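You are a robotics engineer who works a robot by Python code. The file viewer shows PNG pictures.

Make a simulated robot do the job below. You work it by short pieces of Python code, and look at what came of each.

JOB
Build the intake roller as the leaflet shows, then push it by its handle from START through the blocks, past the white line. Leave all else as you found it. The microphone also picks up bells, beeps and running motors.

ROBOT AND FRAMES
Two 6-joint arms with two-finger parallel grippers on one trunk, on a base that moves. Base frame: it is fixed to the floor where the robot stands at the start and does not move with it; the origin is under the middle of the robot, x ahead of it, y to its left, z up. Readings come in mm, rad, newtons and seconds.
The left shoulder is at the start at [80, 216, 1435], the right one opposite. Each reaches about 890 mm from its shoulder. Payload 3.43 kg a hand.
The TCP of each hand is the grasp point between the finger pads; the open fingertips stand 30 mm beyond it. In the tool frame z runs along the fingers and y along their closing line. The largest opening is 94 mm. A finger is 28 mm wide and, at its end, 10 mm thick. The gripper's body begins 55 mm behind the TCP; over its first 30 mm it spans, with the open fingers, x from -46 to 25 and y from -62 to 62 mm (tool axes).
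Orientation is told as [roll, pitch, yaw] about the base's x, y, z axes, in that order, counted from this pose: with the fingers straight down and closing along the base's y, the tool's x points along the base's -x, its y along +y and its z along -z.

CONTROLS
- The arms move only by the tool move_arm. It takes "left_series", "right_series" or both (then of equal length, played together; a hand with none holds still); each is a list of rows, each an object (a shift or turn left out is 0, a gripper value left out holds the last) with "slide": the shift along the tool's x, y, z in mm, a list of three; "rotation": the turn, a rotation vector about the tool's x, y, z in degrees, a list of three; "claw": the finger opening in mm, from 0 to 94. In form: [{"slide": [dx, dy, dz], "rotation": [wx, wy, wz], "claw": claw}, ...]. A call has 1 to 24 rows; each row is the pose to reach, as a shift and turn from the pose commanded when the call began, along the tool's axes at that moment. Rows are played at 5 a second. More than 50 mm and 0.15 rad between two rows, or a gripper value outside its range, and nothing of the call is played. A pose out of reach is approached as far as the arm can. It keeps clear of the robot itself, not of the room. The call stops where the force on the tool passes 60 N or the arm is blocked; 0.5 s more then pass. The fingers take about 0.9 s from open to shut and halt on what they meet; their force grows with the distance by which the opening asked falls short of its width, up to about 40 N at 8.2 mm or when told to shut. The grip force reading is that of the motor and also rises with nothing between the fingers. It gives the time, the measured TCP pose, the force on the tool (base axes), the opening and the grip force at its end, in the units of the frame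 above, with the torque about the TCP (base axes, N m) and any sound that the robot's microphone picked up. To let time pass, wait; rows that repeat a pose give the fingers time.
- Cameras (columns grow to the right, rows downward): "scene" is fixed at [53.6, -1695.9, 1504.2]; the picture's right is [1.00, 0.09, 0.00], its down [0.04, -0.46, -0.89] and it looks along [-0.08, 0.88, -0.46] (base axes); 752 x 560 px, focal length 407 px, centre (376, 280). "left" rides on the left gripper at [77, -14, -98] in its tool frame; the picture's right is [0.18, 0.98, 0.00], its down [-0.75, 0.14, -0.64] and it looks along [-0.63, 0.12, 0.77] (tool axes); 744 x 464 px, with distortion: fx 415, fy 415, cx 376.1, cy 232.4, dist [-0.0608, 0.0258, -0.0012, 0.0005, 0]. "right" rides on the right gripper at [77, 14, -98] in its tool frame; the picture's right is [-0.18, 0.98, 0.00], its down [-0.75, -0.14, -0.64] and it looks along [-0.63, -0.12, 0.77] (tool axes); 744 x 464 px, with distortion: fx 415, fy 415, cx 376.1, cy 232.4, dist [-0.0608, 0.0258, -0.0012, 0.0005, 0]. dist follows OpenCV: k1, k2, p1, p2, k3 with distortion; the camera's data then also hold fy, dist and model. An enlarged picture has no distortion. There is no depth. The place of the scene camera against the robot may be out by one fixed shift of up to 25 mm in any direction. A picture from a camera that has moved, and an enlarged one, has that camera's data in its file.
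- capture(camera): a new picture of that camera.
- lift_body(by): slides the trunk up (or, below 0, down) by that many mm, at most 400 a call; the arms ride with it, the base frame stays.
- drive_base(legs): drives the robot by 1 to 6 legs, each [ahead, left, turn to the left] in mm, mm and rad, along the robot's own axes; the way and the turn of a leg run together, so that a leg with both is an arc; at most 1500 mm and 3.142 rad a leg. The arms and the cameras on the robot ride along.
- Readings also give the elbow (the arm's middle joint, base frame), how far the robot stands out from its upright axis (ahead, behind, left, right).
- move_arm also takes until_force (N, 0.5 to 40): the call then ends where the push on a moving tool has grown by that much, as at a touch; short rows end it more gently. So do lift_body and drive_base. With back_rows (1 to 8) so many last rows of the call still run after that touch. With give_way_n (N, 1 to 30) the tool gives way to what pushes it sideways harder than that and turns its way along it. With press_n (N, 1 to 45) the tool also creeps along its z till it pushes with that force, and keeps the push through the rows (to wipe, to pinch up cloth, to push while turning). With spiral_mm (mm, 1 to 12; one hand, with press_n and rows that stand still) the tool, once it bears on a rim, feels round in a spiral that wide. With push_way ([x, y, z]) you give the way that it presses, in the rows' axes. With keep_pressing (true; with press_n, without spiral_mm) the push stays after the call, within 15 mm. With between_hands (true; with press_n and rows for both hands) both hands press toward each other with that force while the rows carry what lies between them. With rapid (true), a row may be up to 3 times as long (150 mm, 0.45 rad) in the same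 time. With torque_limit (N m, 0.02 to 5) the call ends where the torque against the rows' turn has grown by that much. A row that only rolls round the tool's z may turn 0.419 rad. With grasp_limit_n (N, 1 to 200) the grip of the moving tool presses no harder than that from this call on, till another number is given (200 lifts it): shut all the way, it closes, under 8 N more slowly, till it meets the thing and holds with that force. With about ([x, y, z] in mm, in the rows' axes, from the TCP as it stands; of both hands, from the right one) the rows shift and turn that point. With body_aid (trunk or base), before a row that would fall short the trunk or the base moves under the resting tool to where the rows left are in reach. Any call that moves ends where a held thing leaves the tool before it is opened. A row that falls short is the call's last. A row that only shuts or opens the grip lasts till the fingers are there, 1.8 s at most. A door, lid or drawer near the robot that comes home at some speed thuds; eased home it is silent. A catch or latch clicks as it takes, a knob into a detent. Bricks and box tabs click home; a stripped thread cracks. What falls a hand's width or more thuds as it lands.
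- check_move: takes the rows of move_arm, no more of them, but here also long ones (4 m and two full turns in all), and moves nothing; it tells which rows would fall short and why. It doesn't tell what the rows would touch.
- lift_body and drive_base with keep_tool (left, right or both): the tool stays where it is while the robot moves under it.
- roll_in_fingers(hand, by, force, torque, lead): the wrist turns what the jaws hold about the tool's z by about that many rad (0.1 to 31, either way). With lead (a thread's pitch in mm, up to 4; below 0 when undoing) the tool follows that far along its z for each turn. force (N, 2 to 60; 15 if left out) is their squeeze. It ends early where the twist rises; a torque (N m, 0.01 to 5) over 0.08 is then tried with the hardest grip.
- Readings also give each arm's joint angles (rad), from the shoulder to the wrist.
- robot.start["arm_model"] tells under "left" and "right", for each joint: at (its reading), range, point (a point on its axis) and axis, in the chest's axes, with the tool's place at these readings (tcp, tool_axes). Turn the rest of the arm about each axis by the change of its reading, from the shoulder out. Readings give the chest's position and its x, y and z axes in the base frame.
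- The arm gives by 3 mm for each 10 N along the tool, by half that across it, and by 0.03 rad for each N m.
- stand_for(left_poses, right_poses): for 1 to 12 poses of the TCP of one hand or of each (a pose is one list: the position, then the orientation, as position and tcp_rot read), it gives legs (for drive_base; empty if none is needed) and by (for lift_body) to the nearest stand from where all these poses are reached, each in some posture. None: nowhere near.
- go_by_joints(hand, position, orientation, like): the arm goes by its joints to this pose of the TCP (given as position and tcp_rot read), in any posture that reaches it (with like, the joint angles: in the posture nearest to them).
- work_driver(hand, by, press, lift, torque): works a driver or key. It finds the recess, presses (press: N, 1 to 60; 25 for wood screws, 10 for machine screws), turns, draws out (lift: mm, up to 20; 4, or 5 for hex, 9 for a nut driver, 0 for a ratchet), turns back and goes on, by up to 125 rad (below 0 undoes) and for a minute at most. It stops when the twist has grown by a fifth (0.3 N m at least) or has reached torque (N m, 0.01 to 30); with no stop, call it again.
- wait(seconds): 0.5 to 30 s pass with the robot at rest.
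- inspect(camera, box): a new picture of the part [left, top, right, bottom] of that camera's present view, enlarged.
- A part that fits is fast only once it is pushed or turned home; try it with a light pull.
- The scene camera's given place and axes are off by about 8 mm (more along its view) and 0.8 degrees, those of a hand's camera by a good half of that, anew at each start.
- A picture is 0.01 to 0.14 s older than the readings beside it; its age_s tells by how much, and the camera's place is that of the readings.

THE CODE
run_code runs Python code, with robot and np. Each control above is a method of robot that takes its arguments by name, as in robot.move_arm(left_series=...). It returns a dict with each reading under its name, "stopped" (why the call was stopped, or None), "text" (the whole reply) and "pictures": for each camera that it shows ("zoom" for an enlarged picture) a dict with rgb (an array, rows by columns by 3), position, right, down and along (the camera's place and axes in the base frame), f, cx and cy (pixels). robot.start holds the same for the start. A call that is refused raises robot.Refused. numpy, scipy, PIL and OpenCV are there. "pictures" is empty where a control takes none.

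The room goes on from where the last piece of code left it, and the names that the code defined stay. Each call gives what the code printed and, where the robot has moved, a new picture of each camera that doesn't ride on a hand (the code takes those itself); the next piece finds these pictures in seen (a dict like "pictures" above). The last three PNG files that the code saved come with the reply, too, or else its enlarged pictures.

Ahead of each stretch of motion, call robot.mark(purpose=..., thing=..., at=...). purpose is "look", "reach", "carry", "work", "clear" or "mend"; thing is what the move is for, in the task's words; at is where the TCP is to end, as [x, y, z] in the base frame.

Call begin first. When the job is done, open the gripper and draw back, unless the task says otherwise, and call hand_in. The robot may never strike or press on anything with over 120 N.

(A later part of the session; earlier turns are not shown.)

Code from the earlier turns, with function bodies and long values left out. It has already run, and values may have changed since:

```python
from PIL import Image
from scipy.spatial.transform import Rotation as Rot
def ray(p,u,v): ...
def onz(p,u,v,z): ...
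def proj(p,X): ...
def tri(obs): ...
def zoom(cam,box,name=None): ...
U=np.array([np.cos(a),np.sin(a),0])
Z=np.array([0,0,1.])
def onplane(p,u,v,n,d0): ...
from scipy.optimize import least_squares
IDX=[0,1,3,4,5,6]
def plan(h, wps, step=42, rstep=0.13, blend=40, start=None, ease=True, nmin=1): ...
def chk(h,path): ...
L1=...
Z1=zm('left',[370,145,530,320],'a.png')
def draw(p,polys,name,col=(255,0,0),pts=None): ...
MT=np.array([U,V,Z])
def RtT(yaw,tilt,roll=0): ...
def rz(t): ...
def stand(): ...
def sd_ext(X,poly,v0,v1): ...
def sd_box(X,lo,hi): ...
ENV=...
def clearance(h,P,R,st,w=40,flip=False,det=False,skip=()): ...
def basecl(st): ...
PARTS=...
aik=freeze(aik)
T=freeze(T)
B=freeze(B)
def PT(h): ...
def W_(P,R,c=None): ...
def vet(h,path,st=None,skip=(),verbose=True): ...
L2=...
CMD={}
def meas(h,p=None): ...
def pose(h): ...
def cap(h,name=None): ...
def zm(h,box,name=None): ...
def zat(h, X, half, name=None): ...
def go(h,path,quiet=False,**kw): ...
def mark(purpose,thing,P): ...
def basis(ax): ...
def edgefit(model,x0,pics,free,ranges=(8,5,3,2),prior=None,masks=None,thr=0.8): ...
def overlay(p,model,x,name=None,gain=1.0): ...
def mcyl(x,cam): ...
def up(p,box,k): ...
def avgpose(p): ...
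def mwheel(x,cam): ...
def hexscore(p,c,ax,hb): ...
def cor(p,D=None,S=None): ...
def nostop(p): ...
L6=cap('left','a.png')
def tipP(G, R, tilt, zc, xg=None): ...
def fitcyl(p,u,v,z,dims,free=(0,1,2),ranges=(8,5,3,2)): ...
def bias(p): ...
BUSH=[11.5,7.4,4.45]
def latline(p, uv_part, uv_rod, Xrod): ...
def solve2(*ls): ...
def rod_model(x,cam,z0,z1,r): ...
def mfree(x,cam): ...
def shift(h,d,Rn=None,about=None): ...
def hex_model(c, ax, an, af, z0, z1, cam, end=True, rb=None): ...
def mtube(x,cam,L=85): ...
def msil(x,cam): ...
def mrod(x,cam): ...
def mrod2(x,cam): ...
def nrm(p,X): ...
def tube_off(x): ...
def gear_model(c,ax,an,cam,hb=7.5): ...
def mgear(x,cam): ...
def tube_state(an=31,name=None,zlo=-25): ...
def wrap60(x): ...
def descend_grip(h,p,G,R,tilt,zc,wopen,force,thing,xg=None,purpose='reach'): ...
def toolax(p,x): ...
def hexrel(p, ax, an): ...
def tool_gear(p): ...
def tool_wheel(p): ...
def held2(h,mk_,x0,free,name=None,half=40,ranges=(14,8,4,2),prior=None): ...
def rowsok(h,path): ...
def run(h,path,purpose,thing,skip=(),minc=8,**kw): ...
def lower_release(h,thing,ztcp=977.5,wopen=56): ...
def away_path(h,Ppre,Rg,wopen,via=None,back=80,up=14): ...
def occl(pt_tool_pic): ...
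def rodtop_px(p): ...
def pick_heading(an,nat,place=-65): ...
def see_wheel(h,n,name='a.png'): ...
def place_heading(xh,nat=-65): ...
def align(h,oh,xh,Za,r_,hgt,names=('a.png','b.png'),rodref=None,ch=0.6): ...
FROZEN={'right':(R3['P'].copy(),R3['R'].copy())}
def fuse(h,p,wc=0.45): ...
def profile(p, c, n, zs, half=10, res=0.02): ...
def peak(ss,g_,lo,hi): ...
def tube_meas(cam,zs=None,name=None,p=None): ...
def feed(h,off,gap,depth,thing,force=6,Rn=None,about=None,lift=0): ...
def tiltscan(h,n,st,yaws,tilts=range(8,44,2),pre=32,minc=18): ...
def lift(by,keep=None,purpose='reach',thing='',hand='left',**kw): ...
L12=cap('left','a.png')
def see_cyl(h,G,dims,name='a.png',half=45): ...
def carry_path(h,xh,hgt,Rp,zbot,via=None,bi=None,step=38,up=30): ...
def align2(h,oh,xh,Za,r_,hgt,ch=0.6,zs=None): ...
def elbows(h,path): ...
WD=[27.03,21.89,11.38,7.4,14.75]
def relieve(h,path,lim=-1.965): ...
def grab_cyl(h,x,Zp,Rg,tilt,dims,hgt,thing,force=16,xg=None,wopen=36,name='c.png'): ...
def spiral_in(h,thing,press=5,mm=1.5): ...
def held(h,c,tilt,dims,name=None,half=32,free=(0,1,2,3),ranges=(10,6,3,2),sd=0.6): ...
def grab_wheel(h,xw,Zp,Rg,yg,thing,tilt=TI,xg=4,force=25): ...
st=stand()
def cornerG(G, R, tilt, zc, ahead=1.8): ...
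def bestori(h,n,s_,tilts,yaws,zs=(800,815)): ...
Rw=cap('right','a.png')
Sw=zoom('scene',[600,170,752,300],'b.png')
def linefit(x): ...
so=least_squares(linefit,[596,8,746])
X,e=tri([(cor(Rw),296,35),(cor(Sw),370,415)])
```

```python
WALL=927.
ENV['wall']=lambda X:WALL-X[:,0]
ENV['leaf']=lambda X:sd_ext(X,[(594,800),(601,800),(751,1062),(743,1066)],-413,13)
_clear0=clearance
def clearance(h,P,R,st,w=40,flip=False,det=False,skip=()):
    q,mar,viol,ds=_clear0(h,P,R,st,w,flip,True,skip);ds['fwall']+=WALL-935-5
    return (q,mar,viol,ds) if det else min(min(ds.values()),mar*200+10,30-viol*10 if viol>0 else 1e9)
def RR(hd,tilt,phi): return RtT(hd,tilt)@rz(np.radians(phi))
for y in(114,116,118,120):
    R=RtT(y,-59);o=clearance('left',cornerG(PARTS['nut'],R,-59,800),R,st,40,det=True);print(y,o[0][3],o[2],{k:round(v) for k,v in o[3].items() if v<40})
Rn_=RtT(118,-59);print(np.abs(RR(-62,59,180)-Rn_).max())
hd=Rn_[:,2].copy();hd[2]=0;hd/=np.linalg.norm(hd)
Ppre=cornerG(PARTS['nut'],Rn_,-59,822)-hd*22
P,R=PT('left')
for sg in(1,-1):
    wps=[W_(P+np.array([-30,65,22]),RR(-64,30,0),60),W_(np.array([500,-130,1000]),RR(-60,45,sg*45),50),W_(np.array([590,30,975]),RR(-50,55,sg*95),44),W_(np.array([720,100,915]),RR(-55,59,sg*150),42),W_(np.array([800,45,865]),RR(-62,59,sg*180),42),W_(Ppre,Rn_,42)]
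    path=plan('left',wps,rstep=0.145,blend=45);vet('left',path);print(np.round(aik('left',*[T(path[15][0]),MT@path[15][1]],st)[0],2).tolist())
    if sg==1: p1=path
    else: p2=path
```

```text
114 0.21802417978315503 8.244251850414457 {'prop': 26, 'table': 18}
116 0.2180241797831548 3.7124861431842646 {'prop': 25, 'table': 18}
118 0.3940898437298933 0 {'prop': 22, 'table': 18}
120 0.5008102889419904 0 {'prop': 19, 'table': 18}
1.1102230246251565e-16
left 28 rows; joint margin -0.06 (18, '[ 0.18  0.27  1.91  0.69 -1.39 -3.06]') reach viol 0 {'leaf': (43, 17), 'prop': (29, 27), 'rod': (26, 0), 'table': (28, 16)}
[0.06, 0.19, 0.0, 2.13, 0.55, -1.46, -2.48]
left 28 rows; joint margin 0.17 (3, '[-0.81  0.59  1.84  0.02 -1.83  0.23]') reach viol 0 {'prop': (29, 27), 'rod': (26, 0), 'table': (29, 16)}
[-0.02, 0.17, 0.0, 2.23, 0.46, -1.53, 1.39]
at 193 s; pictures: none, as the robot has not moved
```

```python
wps=[W_(P+np.array([-30,65,22]),RR(-64,30,0),60),W_(np.array([500,-130,1000]),RR(-60,45,-50),50),W_(np.array([590,30,975]),RR(-50,55,-105),44),W_(np.array([720,100,915]),RR(-56,59,-155),42),W_(np.array([800,30,868]),Rn_,42)]
path=plan('left',wps,rstep=0.148,step=48,blend=45);print(len(path))
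if len(path)>24: path=plan('left',wps,rstep=0.148,step=48,blend=45,ease=False);print(len(path))
run('left',path,'reach','red nut')
L13=cap('left','a.png');zoom('scene',[500,150,620,240],'b.png');None
```

```text
25
24
left 24 rows; joint margin 0.17 (2, '[-0.84  0.62  1.8   0.01 -1.84  0.21]') reach viol 0 {'table': (29, 16)}
NOT RUN 29 [np.float64(46.90952691497175), 0.1459217191025881] left hand would fall short: row 24 (row 24: joint 6 at its end (1 is at the shoulder); short by 7.0 mm and 0.925 rad; another posture of the arm reaches the last pose; with body_aid the robot looks for a place from which the rows are in reach)
Traceback (most recent call last):
  File "code109", line 4, in <module>
    run('left',path,'reach','red nut')
    ~~~^^^^^^^^^^^^^^^^^^^^^^^^^^^^^^^
  File "code66", line 20, in run
    if c<minc or not ok or 'every row' not in t: print('NOT RUN',c,m,t);raise SystemExit
                                                                        ^^^^^^^^^^^^^^^^
SystemExit
at 193 s; pictures: scene
```

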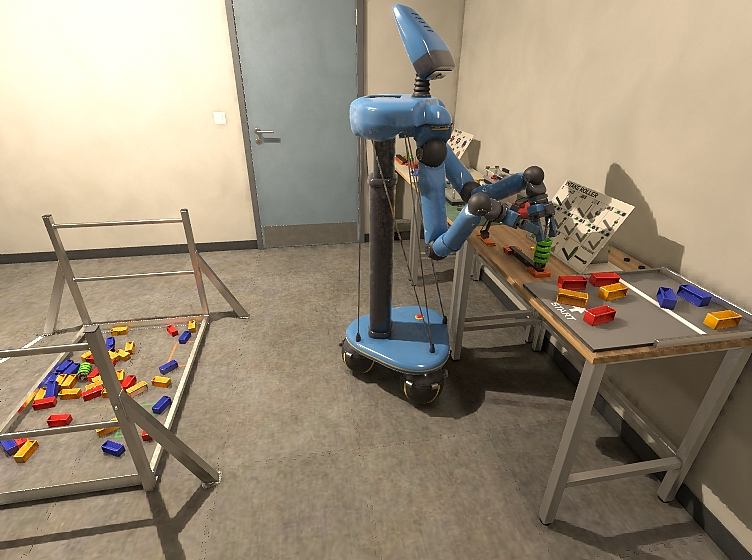

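```python
def rows_of(h,path,ref=None):
    P0,R0_=pose(h) if ref is None else ref;out=[];prev=np.zeros(3)
    for P,R,c in path:
        rv=Rot.from_matrix(R0_.T@R).as_rotvec();n=np.linalg.norm(rv)
        if n>1e-6:
            alt=rv*(n-2*np.pi)/n
            if np.linalg.norm(alt-prev)<np.linalg.norm(rv-prev): rv=alt
        prev=rv;out.append(dict(slide=[round(float(x),2) for x in R0_.T@(P-P0)],rotation=[round(float(x),3) for x in np.degrees(rv)],claw=round(float(c),2)))
    return out
print([r_['rotation'] for r_ in rows_of('left',path)[-3:]],[np.round(aik('left',T(P_),MT@R_,st)[0][4:],2).tolist() for P_,R_,c in path[-4:]])
chk('left',path)
```

```text
[[45.772, -13.817, -159.856], [48.677, -8.144, -166.965], [51.588, -1.981, -173.864]] [[0.75, -1.37, 1.91], [0.77, -1.32, 1.99], [0.8, -1.25, 2.07], [0.84, -1.16, 2.12]]
every row is in reach
at 193 s; pictures: scene
```

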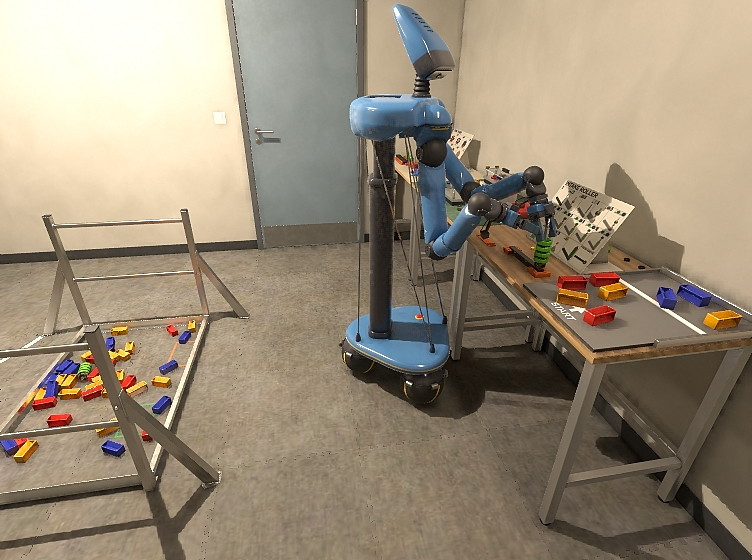

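```python
run('left',path,'reach','red nut')
L13=cap('left','a.png');zoom('scene',[500,150,620,240],'b.png');None
```

```text
left 24 rows; joint margin 0.17 (2, '[-0.84  0.62  1.8   0.01 -1.84  0.21]') reach viol 0 {'table': (29, 16)}
left t 199.0 stop None | meas [798.8  33.4 869. ] meas-cmd [-1.2  3.4  1. ] [0.  0.  0.2] F [-0.6  0.3 -0.4] w 41.7 gf 0.2
at 199 s; pictures: scene, a.png, b.png
```

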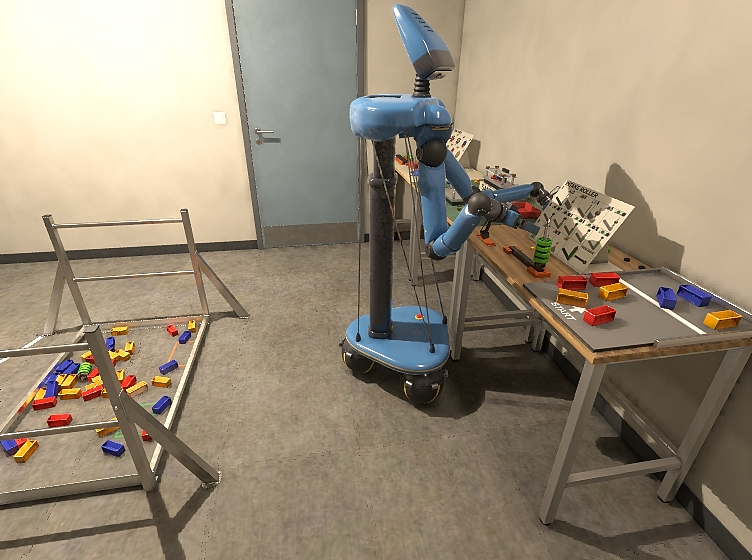

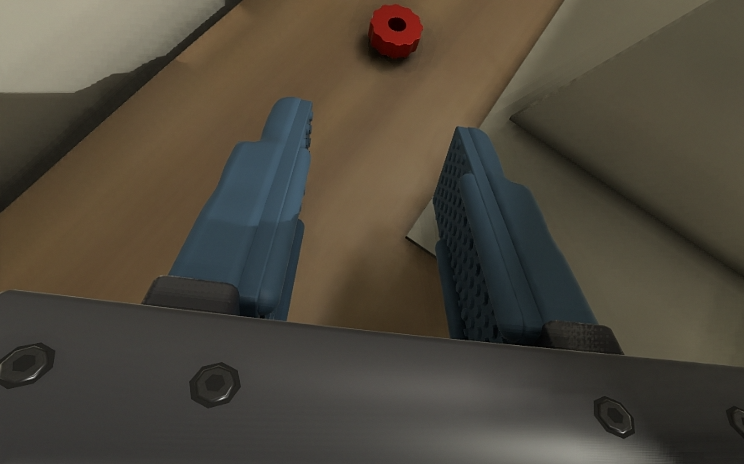

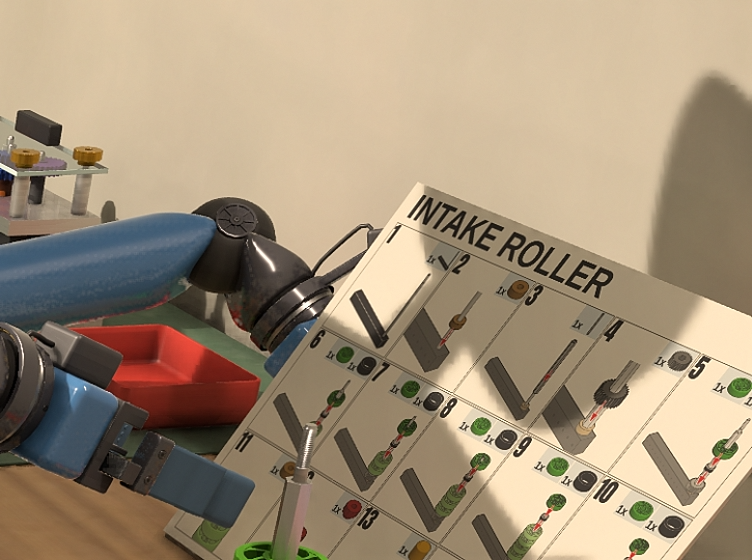

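```python
Zn=zat('left',B(852.5,-82.5,808),40,'a.png')
print('nut',*[T(k) if i==0 else k for i,k in enumerate(tri([(cor(L13),397,24.5),(cor(Z1),380,188),(cor(L6),278.5,47),(cor(L12),321,263.5)]))])
print('prop',T(onz(cor(L13),511,119,803)),T(onz(cor(L13),744,300,803)),'plate',T(onz(cor(L13),406,236,803)),'edge',T(onz(cor(L13),100,122,800)))
run('left',plan('left',[W_(Ppre+np.array([1,-2.5,-.5]),Rn_,42)],step=30),'reach','red nut',until_force=10) if 0 else None
```

```text
nut [848.3 -76.5 814.9] [0.9 0.5 1.1 0.7]
prop [777.5 -77.7 803. ] [634.7 -64.9 803. ] plate [788.9   6.5 803. ] edge [925.3  41.  800. ]
at 199 s; pictures: a.png
```

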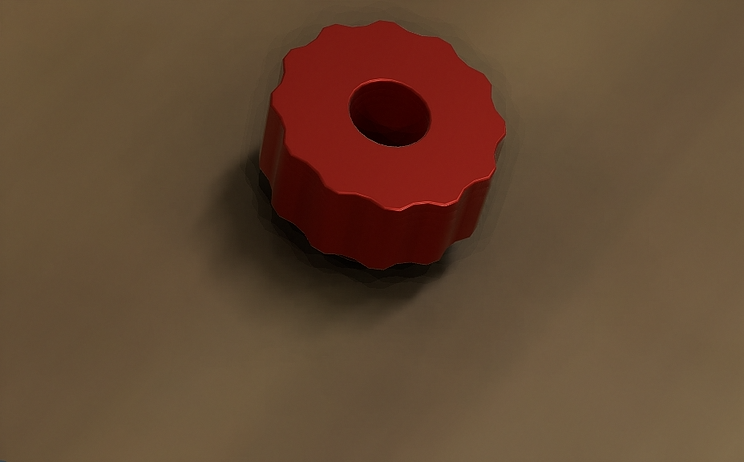

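```python
def nut_model(c,ax,an,r,h,rb,cam,amp=0.45,bottom=True):
    ax,e1,e2=basis(ax);w=cam-c;az=np.arctan2(w@e2,w@e1);Ps=[];Ts=[]
    def ring(t,dz):
        rr=r+amp*np.cos(12*(t-an));dr=-12*amp*np.sin(12*(t-an));rad=np.outer(np.cos(t),e1)+np.outer(np.sin(t),e2);tan=np.cross(ax,rad)
        Ps.append(c+dz*ax+rad*rr[:,None]);tt=tan*rr[:,None]+rad*dr[:,None];Ts.append(tt/np.linalg.norm(tt,axis=1)[:,None])
    ring(az+np.linspace(0,2*np.pi,96,endpoint=False),0)
    if bottom: ring(az+np.linspace(-1.1,1.1,30),-h)
    t=np.linspace(0,2*np.pi,36,endpoint=False);rad=np.outer(np.cos(t),e1)+np.outer(np.sin(t),e2);Ps.append(c+rb*rad);Ts.append(np.cross(ax,rad))
    return np.vstack(Ps),np.vstack(Ts)
def mnut(x,cam): return nut_model(B(*x[:3]),Z,x[3],x[4],x[5],x[6],cam)
def see_nut(p,u,v,dims,z,free):
    res=[]
    for an in(0,7.5,15,22.5):
        res.append(edgefit(mnut,np.r_[T(onz(cor(p),u,v,z)),np.radians(an),dims],[p],free,ranges=(8,5,3,2)))
    x,e=min(res,key=lambda r:r[1]);print(np.round(x,2).tolist(),'an',round(np.degrees(x[3])%30,1),'err',round(e,2));return x
xn=see_nut(Zn,390,113,[12.3,12,4.3],812,(0,1,3,4,5,6));overlay(Zn,mnut,xn,'a.png',1.6);print(bias(Zn))
```

```text
[850.34, -80.43, 812.0, 0.07, 12.69, 11.63, 4.5] an 3.7 err 0.44
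[ 0.5 -1.7 -0.2]
at 199 s; pictures: a.png
```

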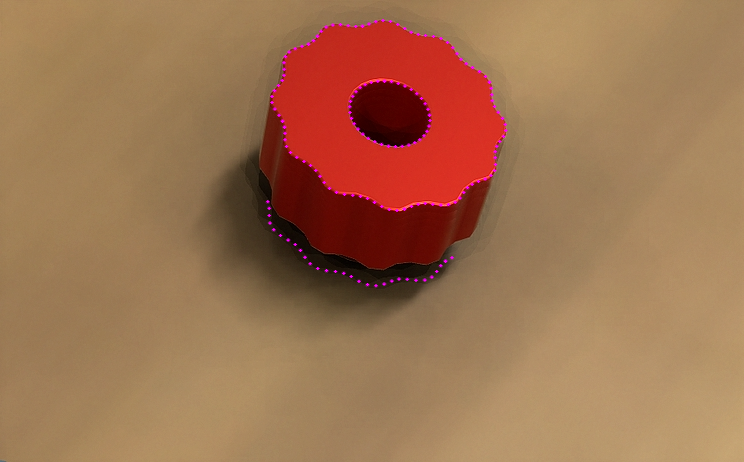

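```python
PARTS['nut']=(851,-81,42)
Ppre=cornerG(PARTS['nut'],Rn_,-59,824)-hd*20+np.array([1,-2.5,-.5])
run('left',plan('left',[W_(Ppre,Rn_,42)],step=30),'reach','red nut')
Zn2=zat('left',B(851,-81,807),36,'b.png')
uv1=proj(cor(Zn),B(*xn[:3]))
u,v=proj(cor(Zn2),B(*xn[:3]));xn2=see_nut(Zn2,u,v,[12.69,9.2,4.5],812,(0,1,3,4,5,6));overlay(Zn2,mnut,xn2,'a.png',1.6)
X,e=tri([(cor(Zn),*uv1),(cor(Zn2),*proj(cor(Zn2),B(*xn2[:3])))]);print(T(X),e,bias(Zn2))
```

```text
left 5 rows; joint margin 0.74 (4, '[ 0.01  0.79  0.77  0.88 -0.92  2.02]') reach viol 0 {'prop': (28, 4), 'table': (42, 4)}
left t 200.5 stop None | meas [834.  -49.3 852.3] meas-cmd [-0.7  1.7  1.6] [ 0.  -0.   0.2] F [-0.1  0.4  0.8] w 41.7 gf 0.1
[849.97, -79.32, 812.0, -0.0, 13.17, 4.0, 3.88] an 29.9 err 0.79
[849.6 -78.2 814.2] [0.1 0.1] [-0.1 -0.7 -0.5]
at 200 s; pictures: scene, b.png, a.png
```

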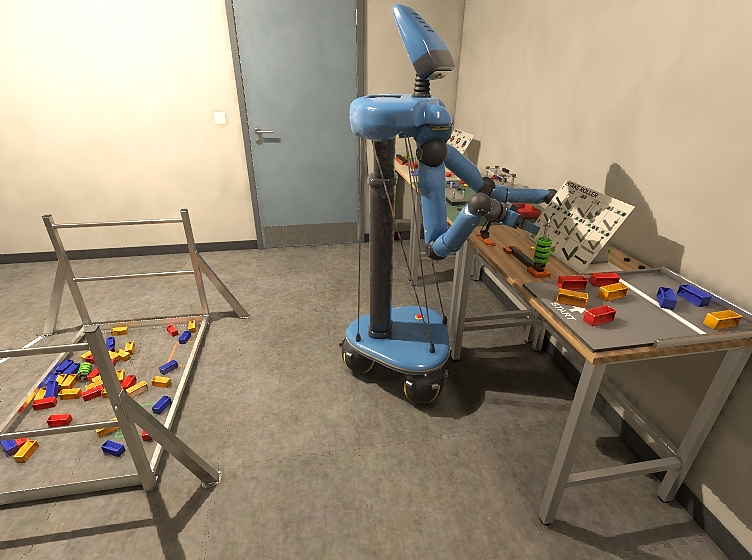

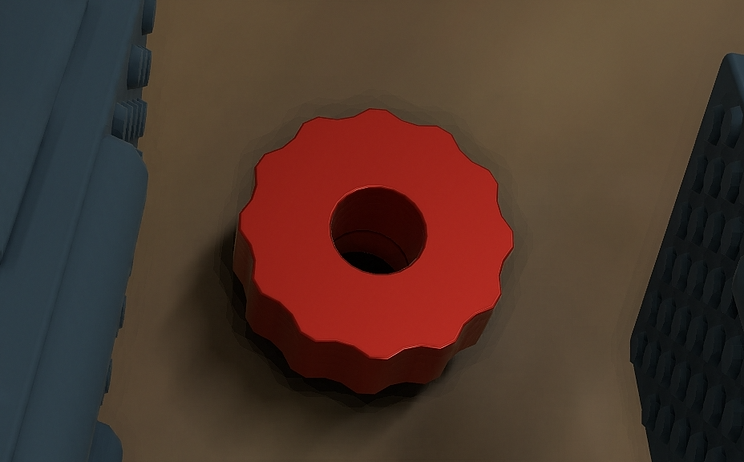

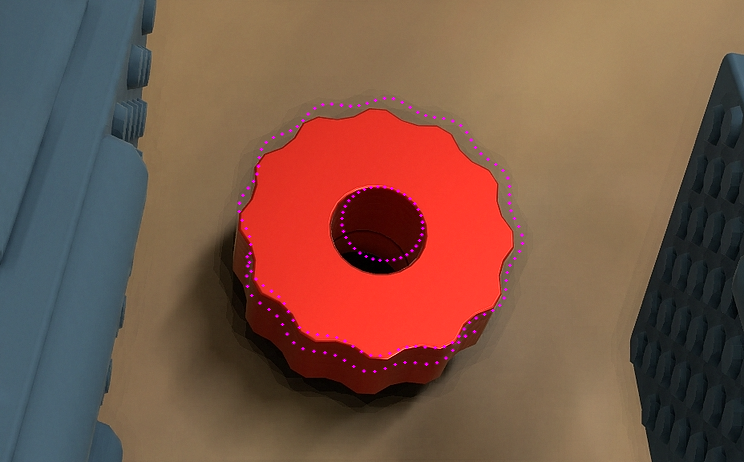

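```python
xn2=see_nut(Zn2,379,230,[12.5,9.2,4.45],813,(0,1,3,4,5,6));overlay(Zn2,mnut,xn2,'a.png',1.6)
X,e=tri([(cor(Zn),*uv1),(cor(Zn2),*proj(cor(Zn2),B(*xn2[:3])))]);print(T(X),e)
for z in(810,812,814,816):
    print(z,round(xn[4]*(T(cor(Zn)['position'])[2]-z)/(T(cor(Zn)['position'])[2]-812),2),round(xn2[4]*(T(cor(Zn2)['position'])[2]-z)/(T(cor(Zn2)['position'])[2]-813),2))
Image.fromarray(np.clip(up(Z1,(330,130,440,280),3)*2.0,0,255).astype(np.uint8)).save('b.png');Image.fromarray(np.clip(up(L12,(290,230,360,300),7)*2.0,0,255).astype(np.uint8)).save('c.png')
```

```text
[849.7, -78.02, 813.0, 0.06, 12.58, 9.25, 4.56] an 3.6 err 0.43
[849.1 -76.8 815.6] [0.2 0.2]
810 12.85 12.85
812 12.69 12.67
814 12.53 12.49
816 12.36 12.3
at 200 s; pictures: a.png, b.png, c.png
```

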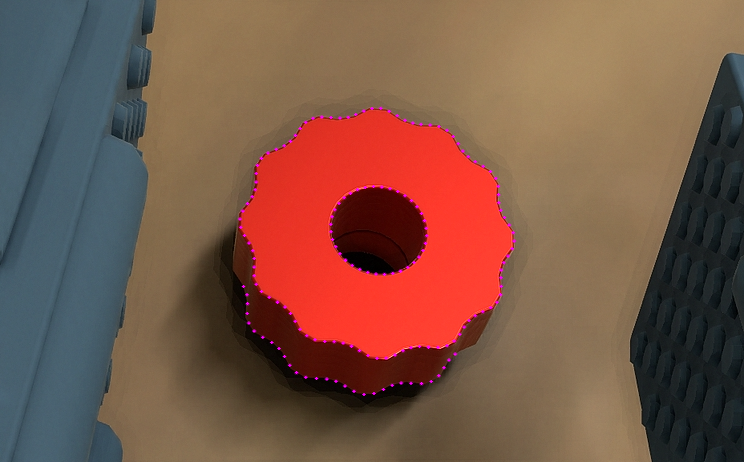

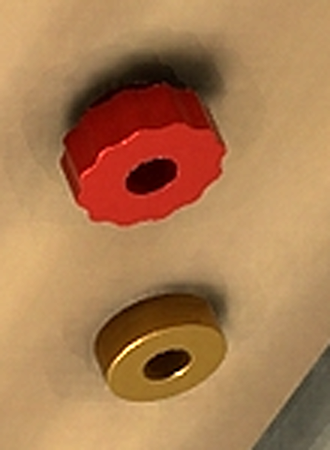

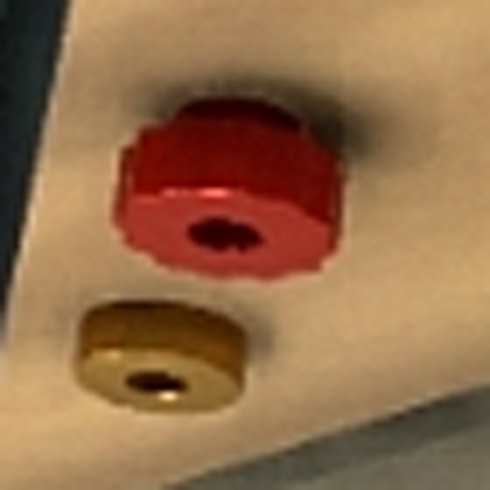

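```python
NUT=[12.48,9.1,4.5]
def grab_corner(h,p,G,R,tilt,zc,ahead,wopen,force,thing,back=8):
    hd=R[:,2].copy();hd[2]=0;hd/=np.linalg.norm(hd)
    Pg=cornerG(G,R,tilt,zc,ahead)+bias(p)
    path=plan(h,[W_(Pg-hd*back*.3+np.array([0,0,10]),R,wopen),W_(Pg,R,wopen)],step=14,blend=8)
    run(h,path+[W_(Pg,R,0),W_(Pg,R,0)],'reach',thing,grasp_limit_n=force,minc=5);return Pg
Pg=grab_corner('left',Zn2,(849.35,-77.3),Rn_,-59,801.5,3.5,38,15,'red nut')
def tool_nut(p):
    def m(x,cam): ax=toolax(p,x);return nut_model(p['P']+p['R']@x[:3],ax,hexrel(p,ax,x[5]),*NUT,cam,bottom=True)
    return m
c0=Rn_.T@(np.array([849.35,-77.3,814.5])-(Pg-bias(Zn2)));c0[1]=-.3
def held_nut(h,c0,tilt,name):
    P,R=CMD[h];p=zat(h,P+R@c0,34);m=tool_nut(p)
    x,e=min((edgefit(m,np.r_[c0,np.radians(tilt),0,np.radians(an)],[p],(0,1,2,3,5),ranges=(12,8,4,2),masks=[occl(p)]) for an in(0,7.5,15,22.5)),key=lambda r:r[1])
    print('in tool',np.round(x[:3],2).tolist(),'lean',round(np.degrees(x[3]),1),'lobe',round(np.degrees(x[5])%30,1),round(e,2));overlay(p,m,x,name,1.5);return x,p
xh,p=held_nut('left',c0,-59,'a.png')
Pu=Pg-hd*14+np.array([0,0,14]);run('left',plan('left',[W_(Pg+[0,0,7],Rn_,0),W_(Pu,Rn_,0)],step=12,blend=6),'carry','red nut')
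xh,p=held_nut('left',xh[:3],-59,'b.png')
```

```text
left 6 rows; joint margin 0.45 (3, '[-0.01  0.9   0.49  0.99 -0.8   1.85]') reach viol 0 {'prop': (22, 3), 'table': (19, 3), 'fwall': (43, 3)}
left t 203.8 stop None | meas [840.2 -62.6 829.6] meas-cmd [-2.   2.1  1.4] [-0.   0.1  0.2] F [ 0.2 -0.3 -0.1] w 25.0 gf 12.3
in tool [-3.34, -0.22, 20.92] lean -59.3 lobe 5.4 0.46
left 4 rows; joint margin 0.49 (0, '[-0.01  0.88  0.53  0.97 -0.82  1.88]') reach viol 0 {'prop': (23, 0), 'table': (23, 0)}
left t 206.1 stop None | meas [834.3 -49.8 843.8] meas-cmd [-1.4  2.5  1.6] [ 0.2 -0.1  0.2] F [-0.1 -0.5 -0.7] w 25.0 gf 12.1
in tool [-3.37, -0.22, 20.99] lean -59.2 lobe 5.5 0.46
at 206 s; pictures: scene, a.png, b.png
```

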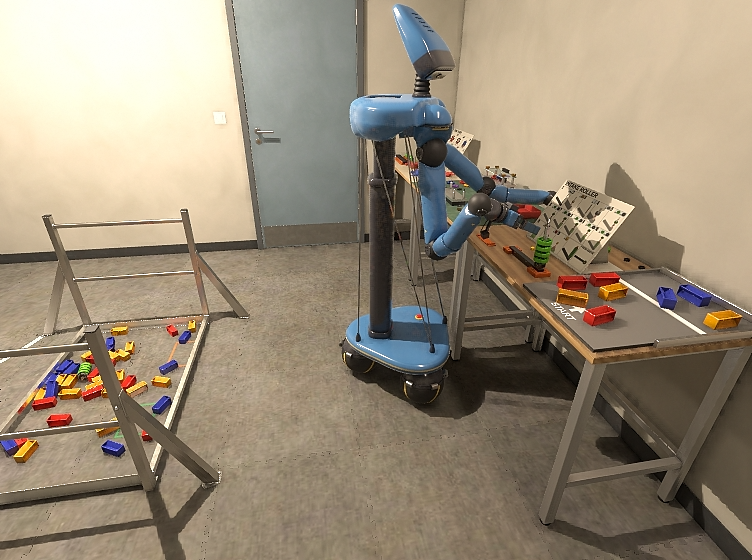

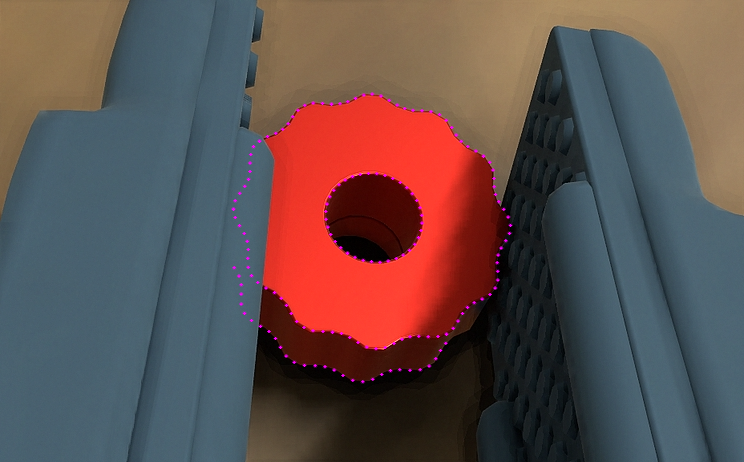

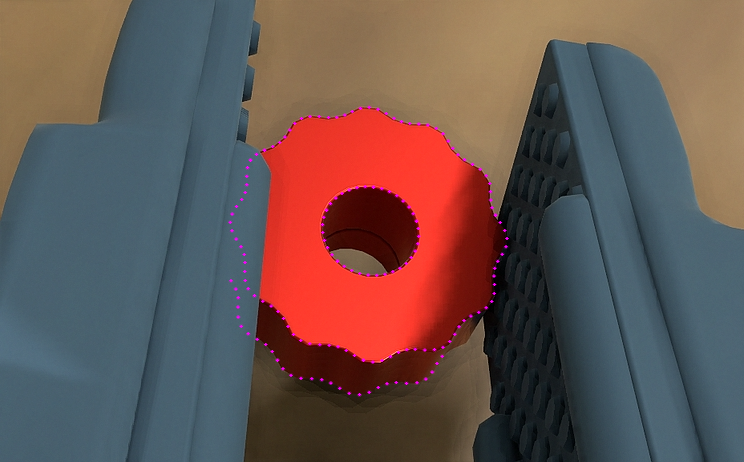

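```python
ENV['jig']=lambda X:np.min([sd_box(X,(427,-390,800),(454,-148,825)),sd_box(X,(405,-402,800),(477,-335,820)),sd_box(X,(405,-180,800),(477,-133,820)),sd_box(X,(366,-72,800),(405,55,811)),sd_box(X,(513,-247,800),(567,-193,815)),sd_box(X,(533,-159,800),(549,-143,813))],0)
Rk=RtT(104,-59);NUTPARK=np.array([382.,-290.])
Pk=np.r_[NUTPARK,814.4]-Rk@xh[:3]+np.array([.5,-1,0])
hk=Rk[:,2].copy();hk[2]=0;hk/=np.linalg.norm(hk)
wps=[W_(np.array([795,35,868]),Rn_),W_(np.array([690,95,905]),RtT(120,-59)),W_(np.array([540,10,915]),RtT(118,-59)),W_(np.array([400,-220,885]),Rk),W_(Pk+[0,0,18],Rk)]
p1=plan('left',wps,blend=50,step=40);path=p1+plan('left',[W_(Pk+[0,0,2.5],Rk)],step=8,start=p1[-1][:2])
run('left',path,'carry','red nut')
xh,p=held_nut('left',xh[:3],-59,'a.png');print('nut top',T(p['P']+p['R']@xh[:3]))
```

```text
left 24 rows; joint margin 0.05 (19, '[-0.88  0.17  1.75  0.17 -0.91  2.95]') reach viol 0 {'prop': (44, 0), 'table': (16, 7), 'jig': (16, 23)}
left t 211.2 stop None | meas [ 377.4 -274.7  831.8] meas-cmd [-0.9  0.5  1.2] [ 0.2 -0.1  0.6] F [ 0.1 -0.3 -0.5] w 25.0 gf 11.8
in tool [-3.25, -0.25, 21.03] lean -59.4 lobe 5.6 0.44
nut top [ 382.7 -290.9  817.4]
at 211 s; pictures: scene, a.png
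```

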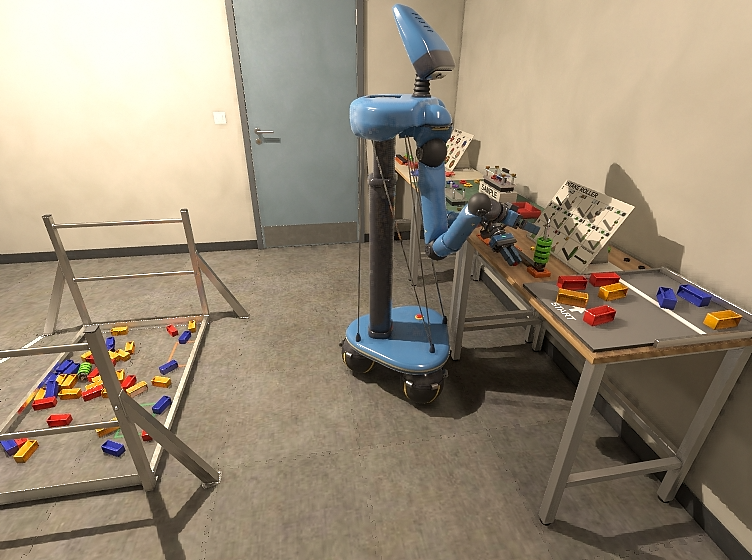

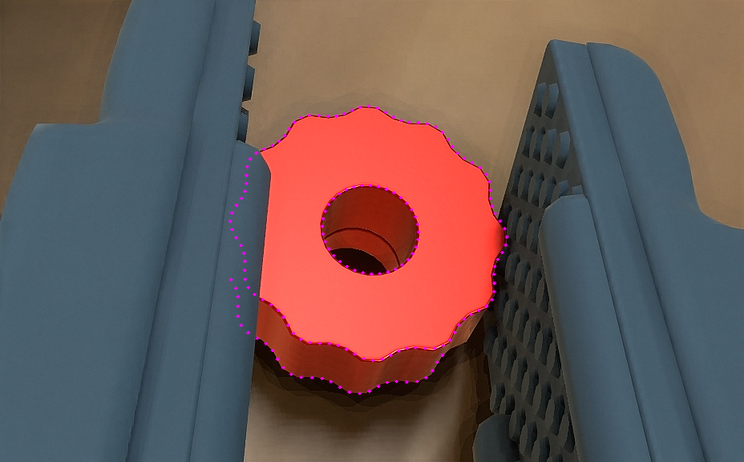

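```python
Pd,_=shift('left',[0,0,-3.2]);r=go('left',[W_(Pd+[0,0,1.5],Rk,0),W_(Pd,Rk,0)]);mark('clear','red nut',B(*Pd));go('left',[W_(Pd,Rk,40)])
p=zat('left',B(*NUTPARK,812),34,'a.png');xn=see_nut(p,*proj(cor(p),B(382.7,-290.9,814.4)),NUT,814.4,(0,1,2,3));NUTP=xn
def armtable(h,P,R,s_):
    q,mar,viol,S_,E,Wr,fd,ud=aik(h,P,R,s_);t=np.linspace(40,290,11);X=np.vstack([Wr-np.outer(t,fd),E]);rr=np.r_[np.linspace(34,42,11),48]
    return round(min((ENV['table'](X)-rr).min()+3,(ENV['nb'](X)-rr).min()))
print('b2',*[T(k) if i==0 else k for i,k in enumerate(tri([(cor(Z1),386,251),(cor(L6),246,67),(cor(L12),311,283.5),(cor(L2),409.5,276)]))])
for zc in(1060,1080,1100,1120,1140):
    s_=(*st[:3],zc)
    for y in(116,119,122,125):
        R=RtT(y,-59);h_=R[:,2]*[1,1,0];h_/=np.linalg.norm(h_);Pg=cornerG(PARTS['b2'],R,-59,800);o=clearance('left',Pg,R,s_,36,det=True)
        print(zc,y,'q3',round(o[0][3],2),round(o[2]),{k:round(v) for k,v in o[3].items() if v<30 and k!='table'},'arm-table',[armtable('left',Pg+[0,0,20]-h_*d_,R,s_) for d_ in(0,30,60)])
```

```text
left t 211.9 stop None | meas [ 376.9 -274.8  828.8] meas-cmd [-1.5  0.5  1.4] [ 0.3 -0.1  0.7] F [ 0.8 -0.8  1.9] w 25.0 gf 12.1
left t 212.7 stop None | meas [ 378.  -274.7  829.2] meas-cmd [-0.4  0.5  1.8] [ 0.1 -0.2  0.1] F [1.7 0.8 2.1] w 39.8 gf 0.1
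[381.8, -291.67, 814.74, 0.34, 12.48, 9.1, 4.5] an 19.6 err 0.56
b2 [ 878.1 -129.9  811. ] [1.3 0.7 1.1 0.9]
1060 116 q3 0.46 0 {'wall': 16, 'leaf': 29, 'prop': 25, 'fwall': 11} arm-table [73, 31, 2]
1060 119 q3 0.59 0 {'wall': 20, 'leaf': 24, 'prop': 19, 'fwall': 11} arm-table [62, 25, -1]
1060 122 q3 0.67 0 {'wall': 23, 'leaf': 18, 'prop': 13, 'fwall': 11} arm-table [51, 18, -5]
1060 125 q3 0.74 0 {'wall': 24, 'leaf': 11, 'prop': 9, 'fwall': 11} arm-table [42, 11, -12]
1080 116 q3 0.32 1 {'wall': 16, 'leaf': 27, 'prop': 25, 'fwall': 11} arm-table [90, 42, 11]
1080 119 q3 0.51 0 {'wall': 20, 'leaf': 22, 'prop': 19, 'fwall': 11} arm-table [75, 34, 6]
1080 122 q3 0.62 0 {'wall': 23, 'leaf': 17, 'prop': 13, 'fwall': 11} arm-table [66, 30, 4]
1080 125 q3 0.69 0 {'wall': 24, 'leaf': 10, 'prop': 9, 'fwall': 11} arm-table [56, 24, 0]
1100 116 q3 0.22 6 {'wall': 16, 'leaf': 25, 'prop': 25, 'fwall': 11} arm-table [116, 55, 22]
1100 119 q3 0.4 0 {'wall': 20, 'leaf': 21, 'prop': 19, 'fwall': 11} arm-table [91, 46, 16]
1100 122 q3 0.54 0 {'wall': 23, 'leaf': 15, 'prop': 13, 'fwall': 11} arm-table [79, 39, 13]
1100 125 q3 0.63 0 {'wall': 24, 'leaf': 9, 'prop': 9, 'fwall': 11} arm-table [72, 36, 13]
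1120 116 q3 0.22 11 {'wall': 16, 'leaf': 25, 'prop': 25, 'fwall': 11} arm-table [127, 70, 36]
1120 119 q3 0.22 4 {'wall': 20, 'leaf': 18, 'prop': 19, 'fwall': 11} arm-table [114, 59, 28]
1120 122 q3 0.42 0 {'wall': 23, 'leaf': 14, 'prop': 13, 'fwall': 11} arm-table [96, 51, 24]
1120 125 q3 0.54 0 {'wall': 24, 'leaf': 8, 'prop': 9, 'fwall': 11} arm-table [86, 47, 22]
1140 116 q3 0.22 16 {'wall': 16, 'leaf': 24, 'prop': 25, 'fwall': 11} arm-table [129, 89, 51]
1140 119 q3 0.22 10 {'wall': 20, 'leaf': 18, 'prop': 19, 'fwall': 11} arm-table [129, 75, 42]
1140 122 q3 0.22 4 {'wall': 23, 'leaf': 12, 'prop': 13, 'fwall': 11} arm-table [120, 66, 37]
1140 125 q3 0.41 0 {'wall': 24, 'leaf': 7, 'prop': 9, 'fwall': 11} arm-table [105, 60, 34]
at 213 s; pictures: scene, a.png
```

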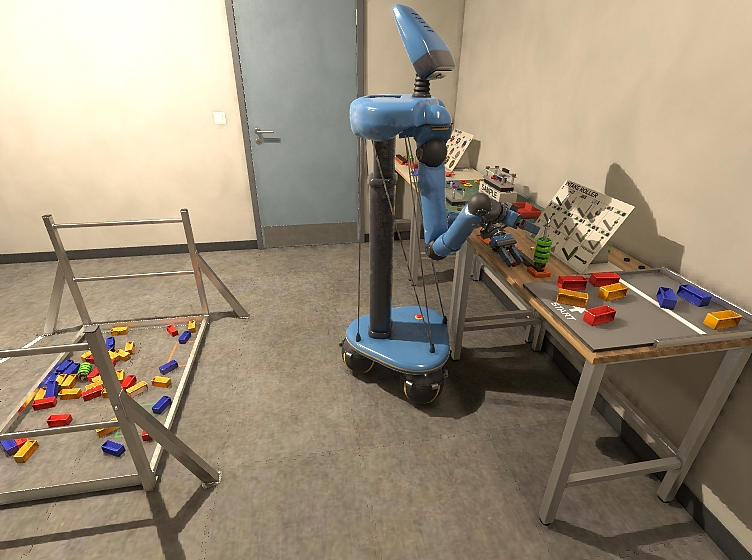

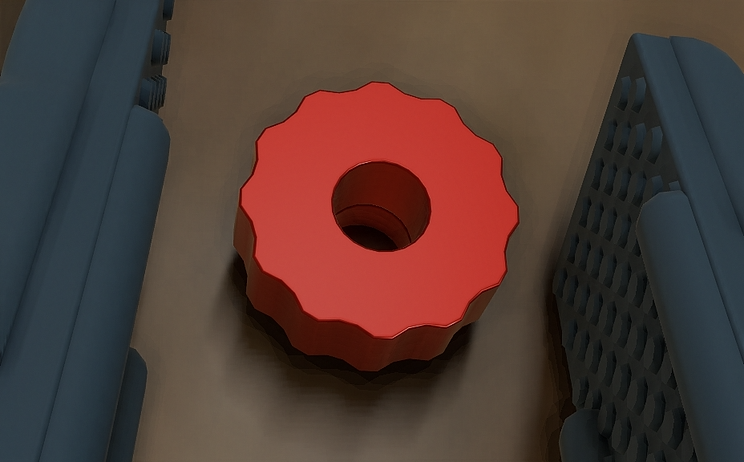

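```python
ENV['nutp']=lambda X:sd_box(X,(369,-305,800),(395,-279,815))
PARTS['b2']=(882,-134.5,36);Rb=RtT(119,-59);hb=Rb[:,2]*[1,1,0];hb/=np.linalg.norm(hb)
Pin=cornerG(PARTS['b2'],Rb,-59,824)-hb*55+np.array([1.3,-2.2,-1.2])
P,R=PT('left')
wps=[W_(P+np.array([-3,14,28]),R,40),W_(np.array([410,-190,890]),RtT(108,-59)),W_(np.array([545,10,925]),RtT(118,-59)),W_(np.array([695,95,908]),RtT(120,-59)),W_(np.array([800,25,865]),Rb),W_(Pin,Rb,40)]
path=plan('left',wps,blend=50,step=44)
run('left',path,'reach','second brown bushing',skip=('nutp',))
for zc in(1190,1150,1100): print(zc,{k:round(v) for k,v in clearance('left',*PT('left'),(*st[:3],zc),40,det=True)[3].items() if v<40},{k:round(v) for k,v in clearance('right',PT('right')[0]+[0,0,zc-1226],PT('right')[1],(*st[:3],zc),94,det=True)[3].items() if v<60})
Zb3=zat('left',B(882,-134.5,805),45,'a.png')
```

```text
left 19 rows; joint margin 0.05 (0, '[-0.87  0.14  1.8   0.18 -0.92  2.95]') reach viol 0 {'prop': (23, 18), 'table': (17, 10), 'jig': (24, 0), 'fwall': (36, 18)}
left t 217.0 stop None | meas [848.7 -69.7 851.9] meas-cmd [0.2 4.1 1.9] [ 0.3 -0.2  0.3] F [ 0.  -0.2  0.8] w 40.1 gf 0.1
1190 {'prop': 23, 'fwall': 36} {}
1150 {'prop': 23, 'fwall': 36} {}
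1100 {'prop': 23, 'nb': 20, 'table': 30, 'fwall': 36} {}
at 217 s; pictures: scene, a.png
```

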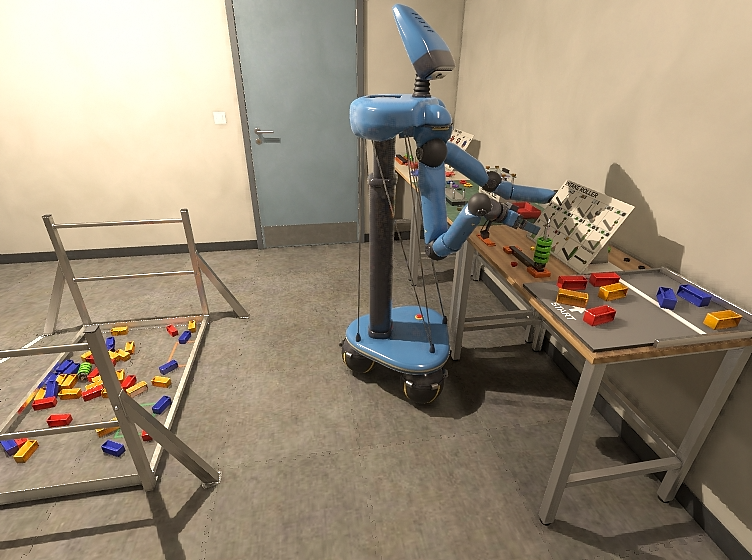

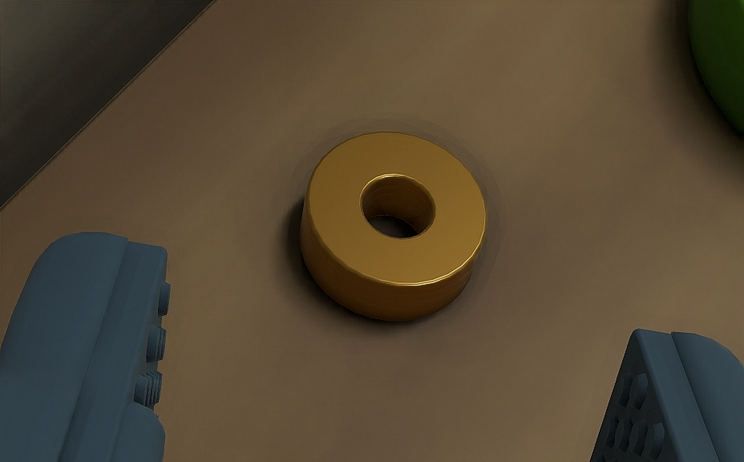

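```python
xb,e=fitcyl(Zb3,397,206,807.3,BUSH);print(np.round(xb,2).tolist(),e,bias(Zb3))
FROZEN.pop('right',None)
lift(1106-stand()[3],'left','reach','second brown bushing')
CMD['left']=(meas('left')[0],CMD['left'][1])
x,Zp=see_cyl('left',xb,BUSH);L14=cap('left','b.png');zoom('scene',[440,150,580,290],'c.png');None
```

```text
[882.6, -135.45, 806.69, 11.5, 7.4, 4.45] 0.42308841559431043 [-0.6 -3.8 -1.4]
kept left [-0.4  3.   1.9]
left t 219.3 stop None | meas [848.  -70.8 851.9] meas-cmd [-0.4  3.   1.9] [ 0.3 -0.2  0.3] F [0.  0.7 1.1] w 40.1 gf 0.0
stand [  37.5   87.    -0.3 1105.2]
[882.07, -135.43, 806.82, 11.5, 7.4, 4.45] err 0.44 bias [-0.3  0.1  0.4]
at 219 s; pictures: scene, a.png, b.png, c.png
```

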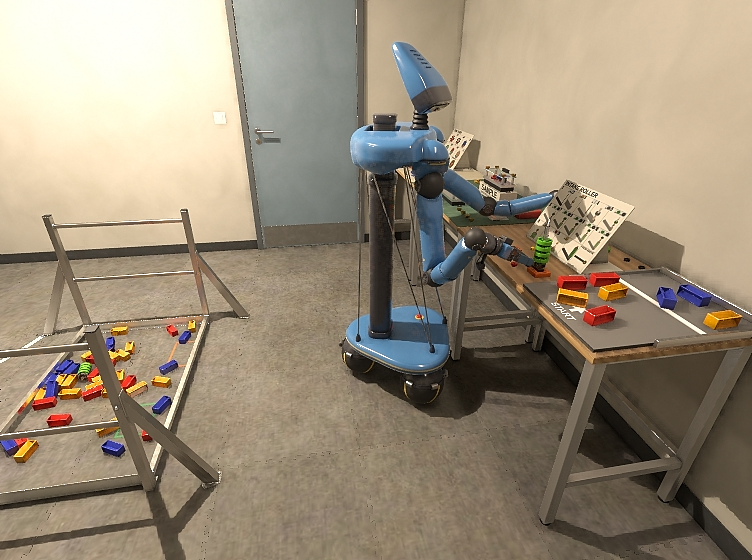

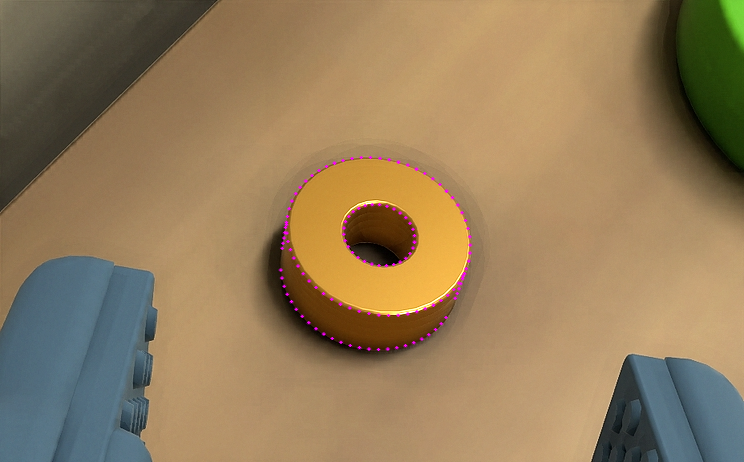

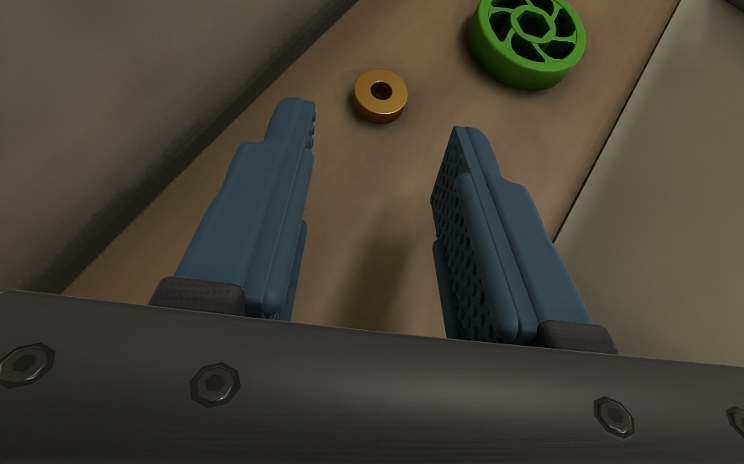

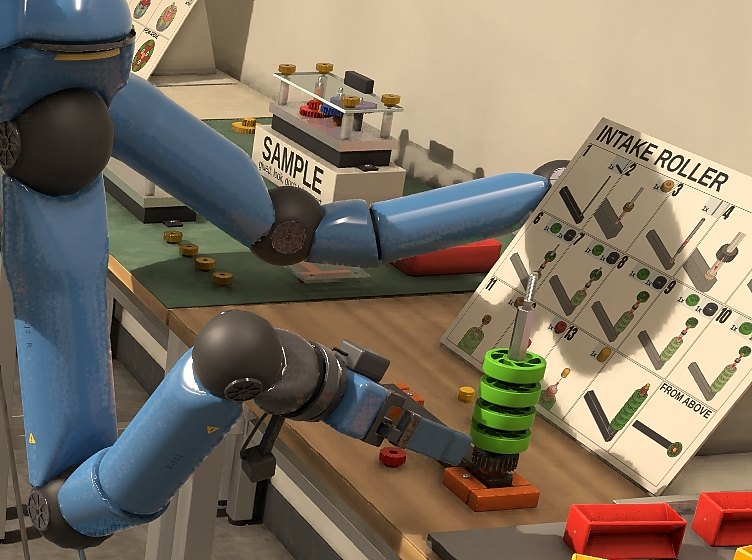

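```python
pF=zm('left',[450,0,610,100]);c=onz(cor(L14),534,22,814.4);xF,e=edgefit(mwheel,np.r_[T(c),hexscore(pF,c,Z,7.4),WD],[pF],(0,1,2,3),ranges=(8,4,2));print('wF',xF[:3],np.degrees(xF[3])%60,e);overlay(pF,mwheel,xF,'b.png',1.4)
Pg=cornerG(x[:2],Rb,-59,x[2]-7.4+0.1,2.2)+bias(Zp)
run('left',plan('left',[W_(Pg-hb*4+[0,0,13],Rb,36),W_(Pg,Rb,34)],step=18,blend=10),'reach','second brown bushing',minc=5)
Zq=zat('left',B(*x[:3]),30);x3,e=edgefit(mcyl,x,[Zq],(0,1,2),ranges=(16,8,4,2),masks=[occl(Zq)]);overlay(Zq,mcyl,x3,'a.png',1.5)
cn=T(Zq['P']+Zq['R']@[-13.7,0,30]);print(x3[:3],e,'corner',cn,'part-corner along',(x3[:3]-cn)@hb,'across',(x3[:3]-cn)@Rb[:,1],'top above corner',x3[2]-cn[2])
```

```text
wF [ 846.3 -207.9  815.2] 16.759459181340134 0.5488957959697693
left 5 rows; joint margin 0.4 (4, '[-0.08  1.11  0.43  0.83 -0.83  2.1 ]') reach viol 0 {'wall': (21, 4), 'leaf': (22, 4), 'prop': (18, 4), 'nb': (29, 0), 'table': (18, 4), 'fwall': (11, 4)}
left t 220.8 stop None | meas [ 872.8 -121.   828.3] meas-cmd [-1.  -0.1  1.1] [ 0.  -0.   0.1] F [0.2 1.2 1.3] w 34.0 gf 0.2
[ 882.5 -135.8  806.1] 0.8684667351562734 corner [ 882.9 -137.1  800.1] part-corner along -1.3214338869312245 across -0.3489795734905591 top above corner 6.06044032351474
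at 221 s; pictures: scene, b.png, a.png
```

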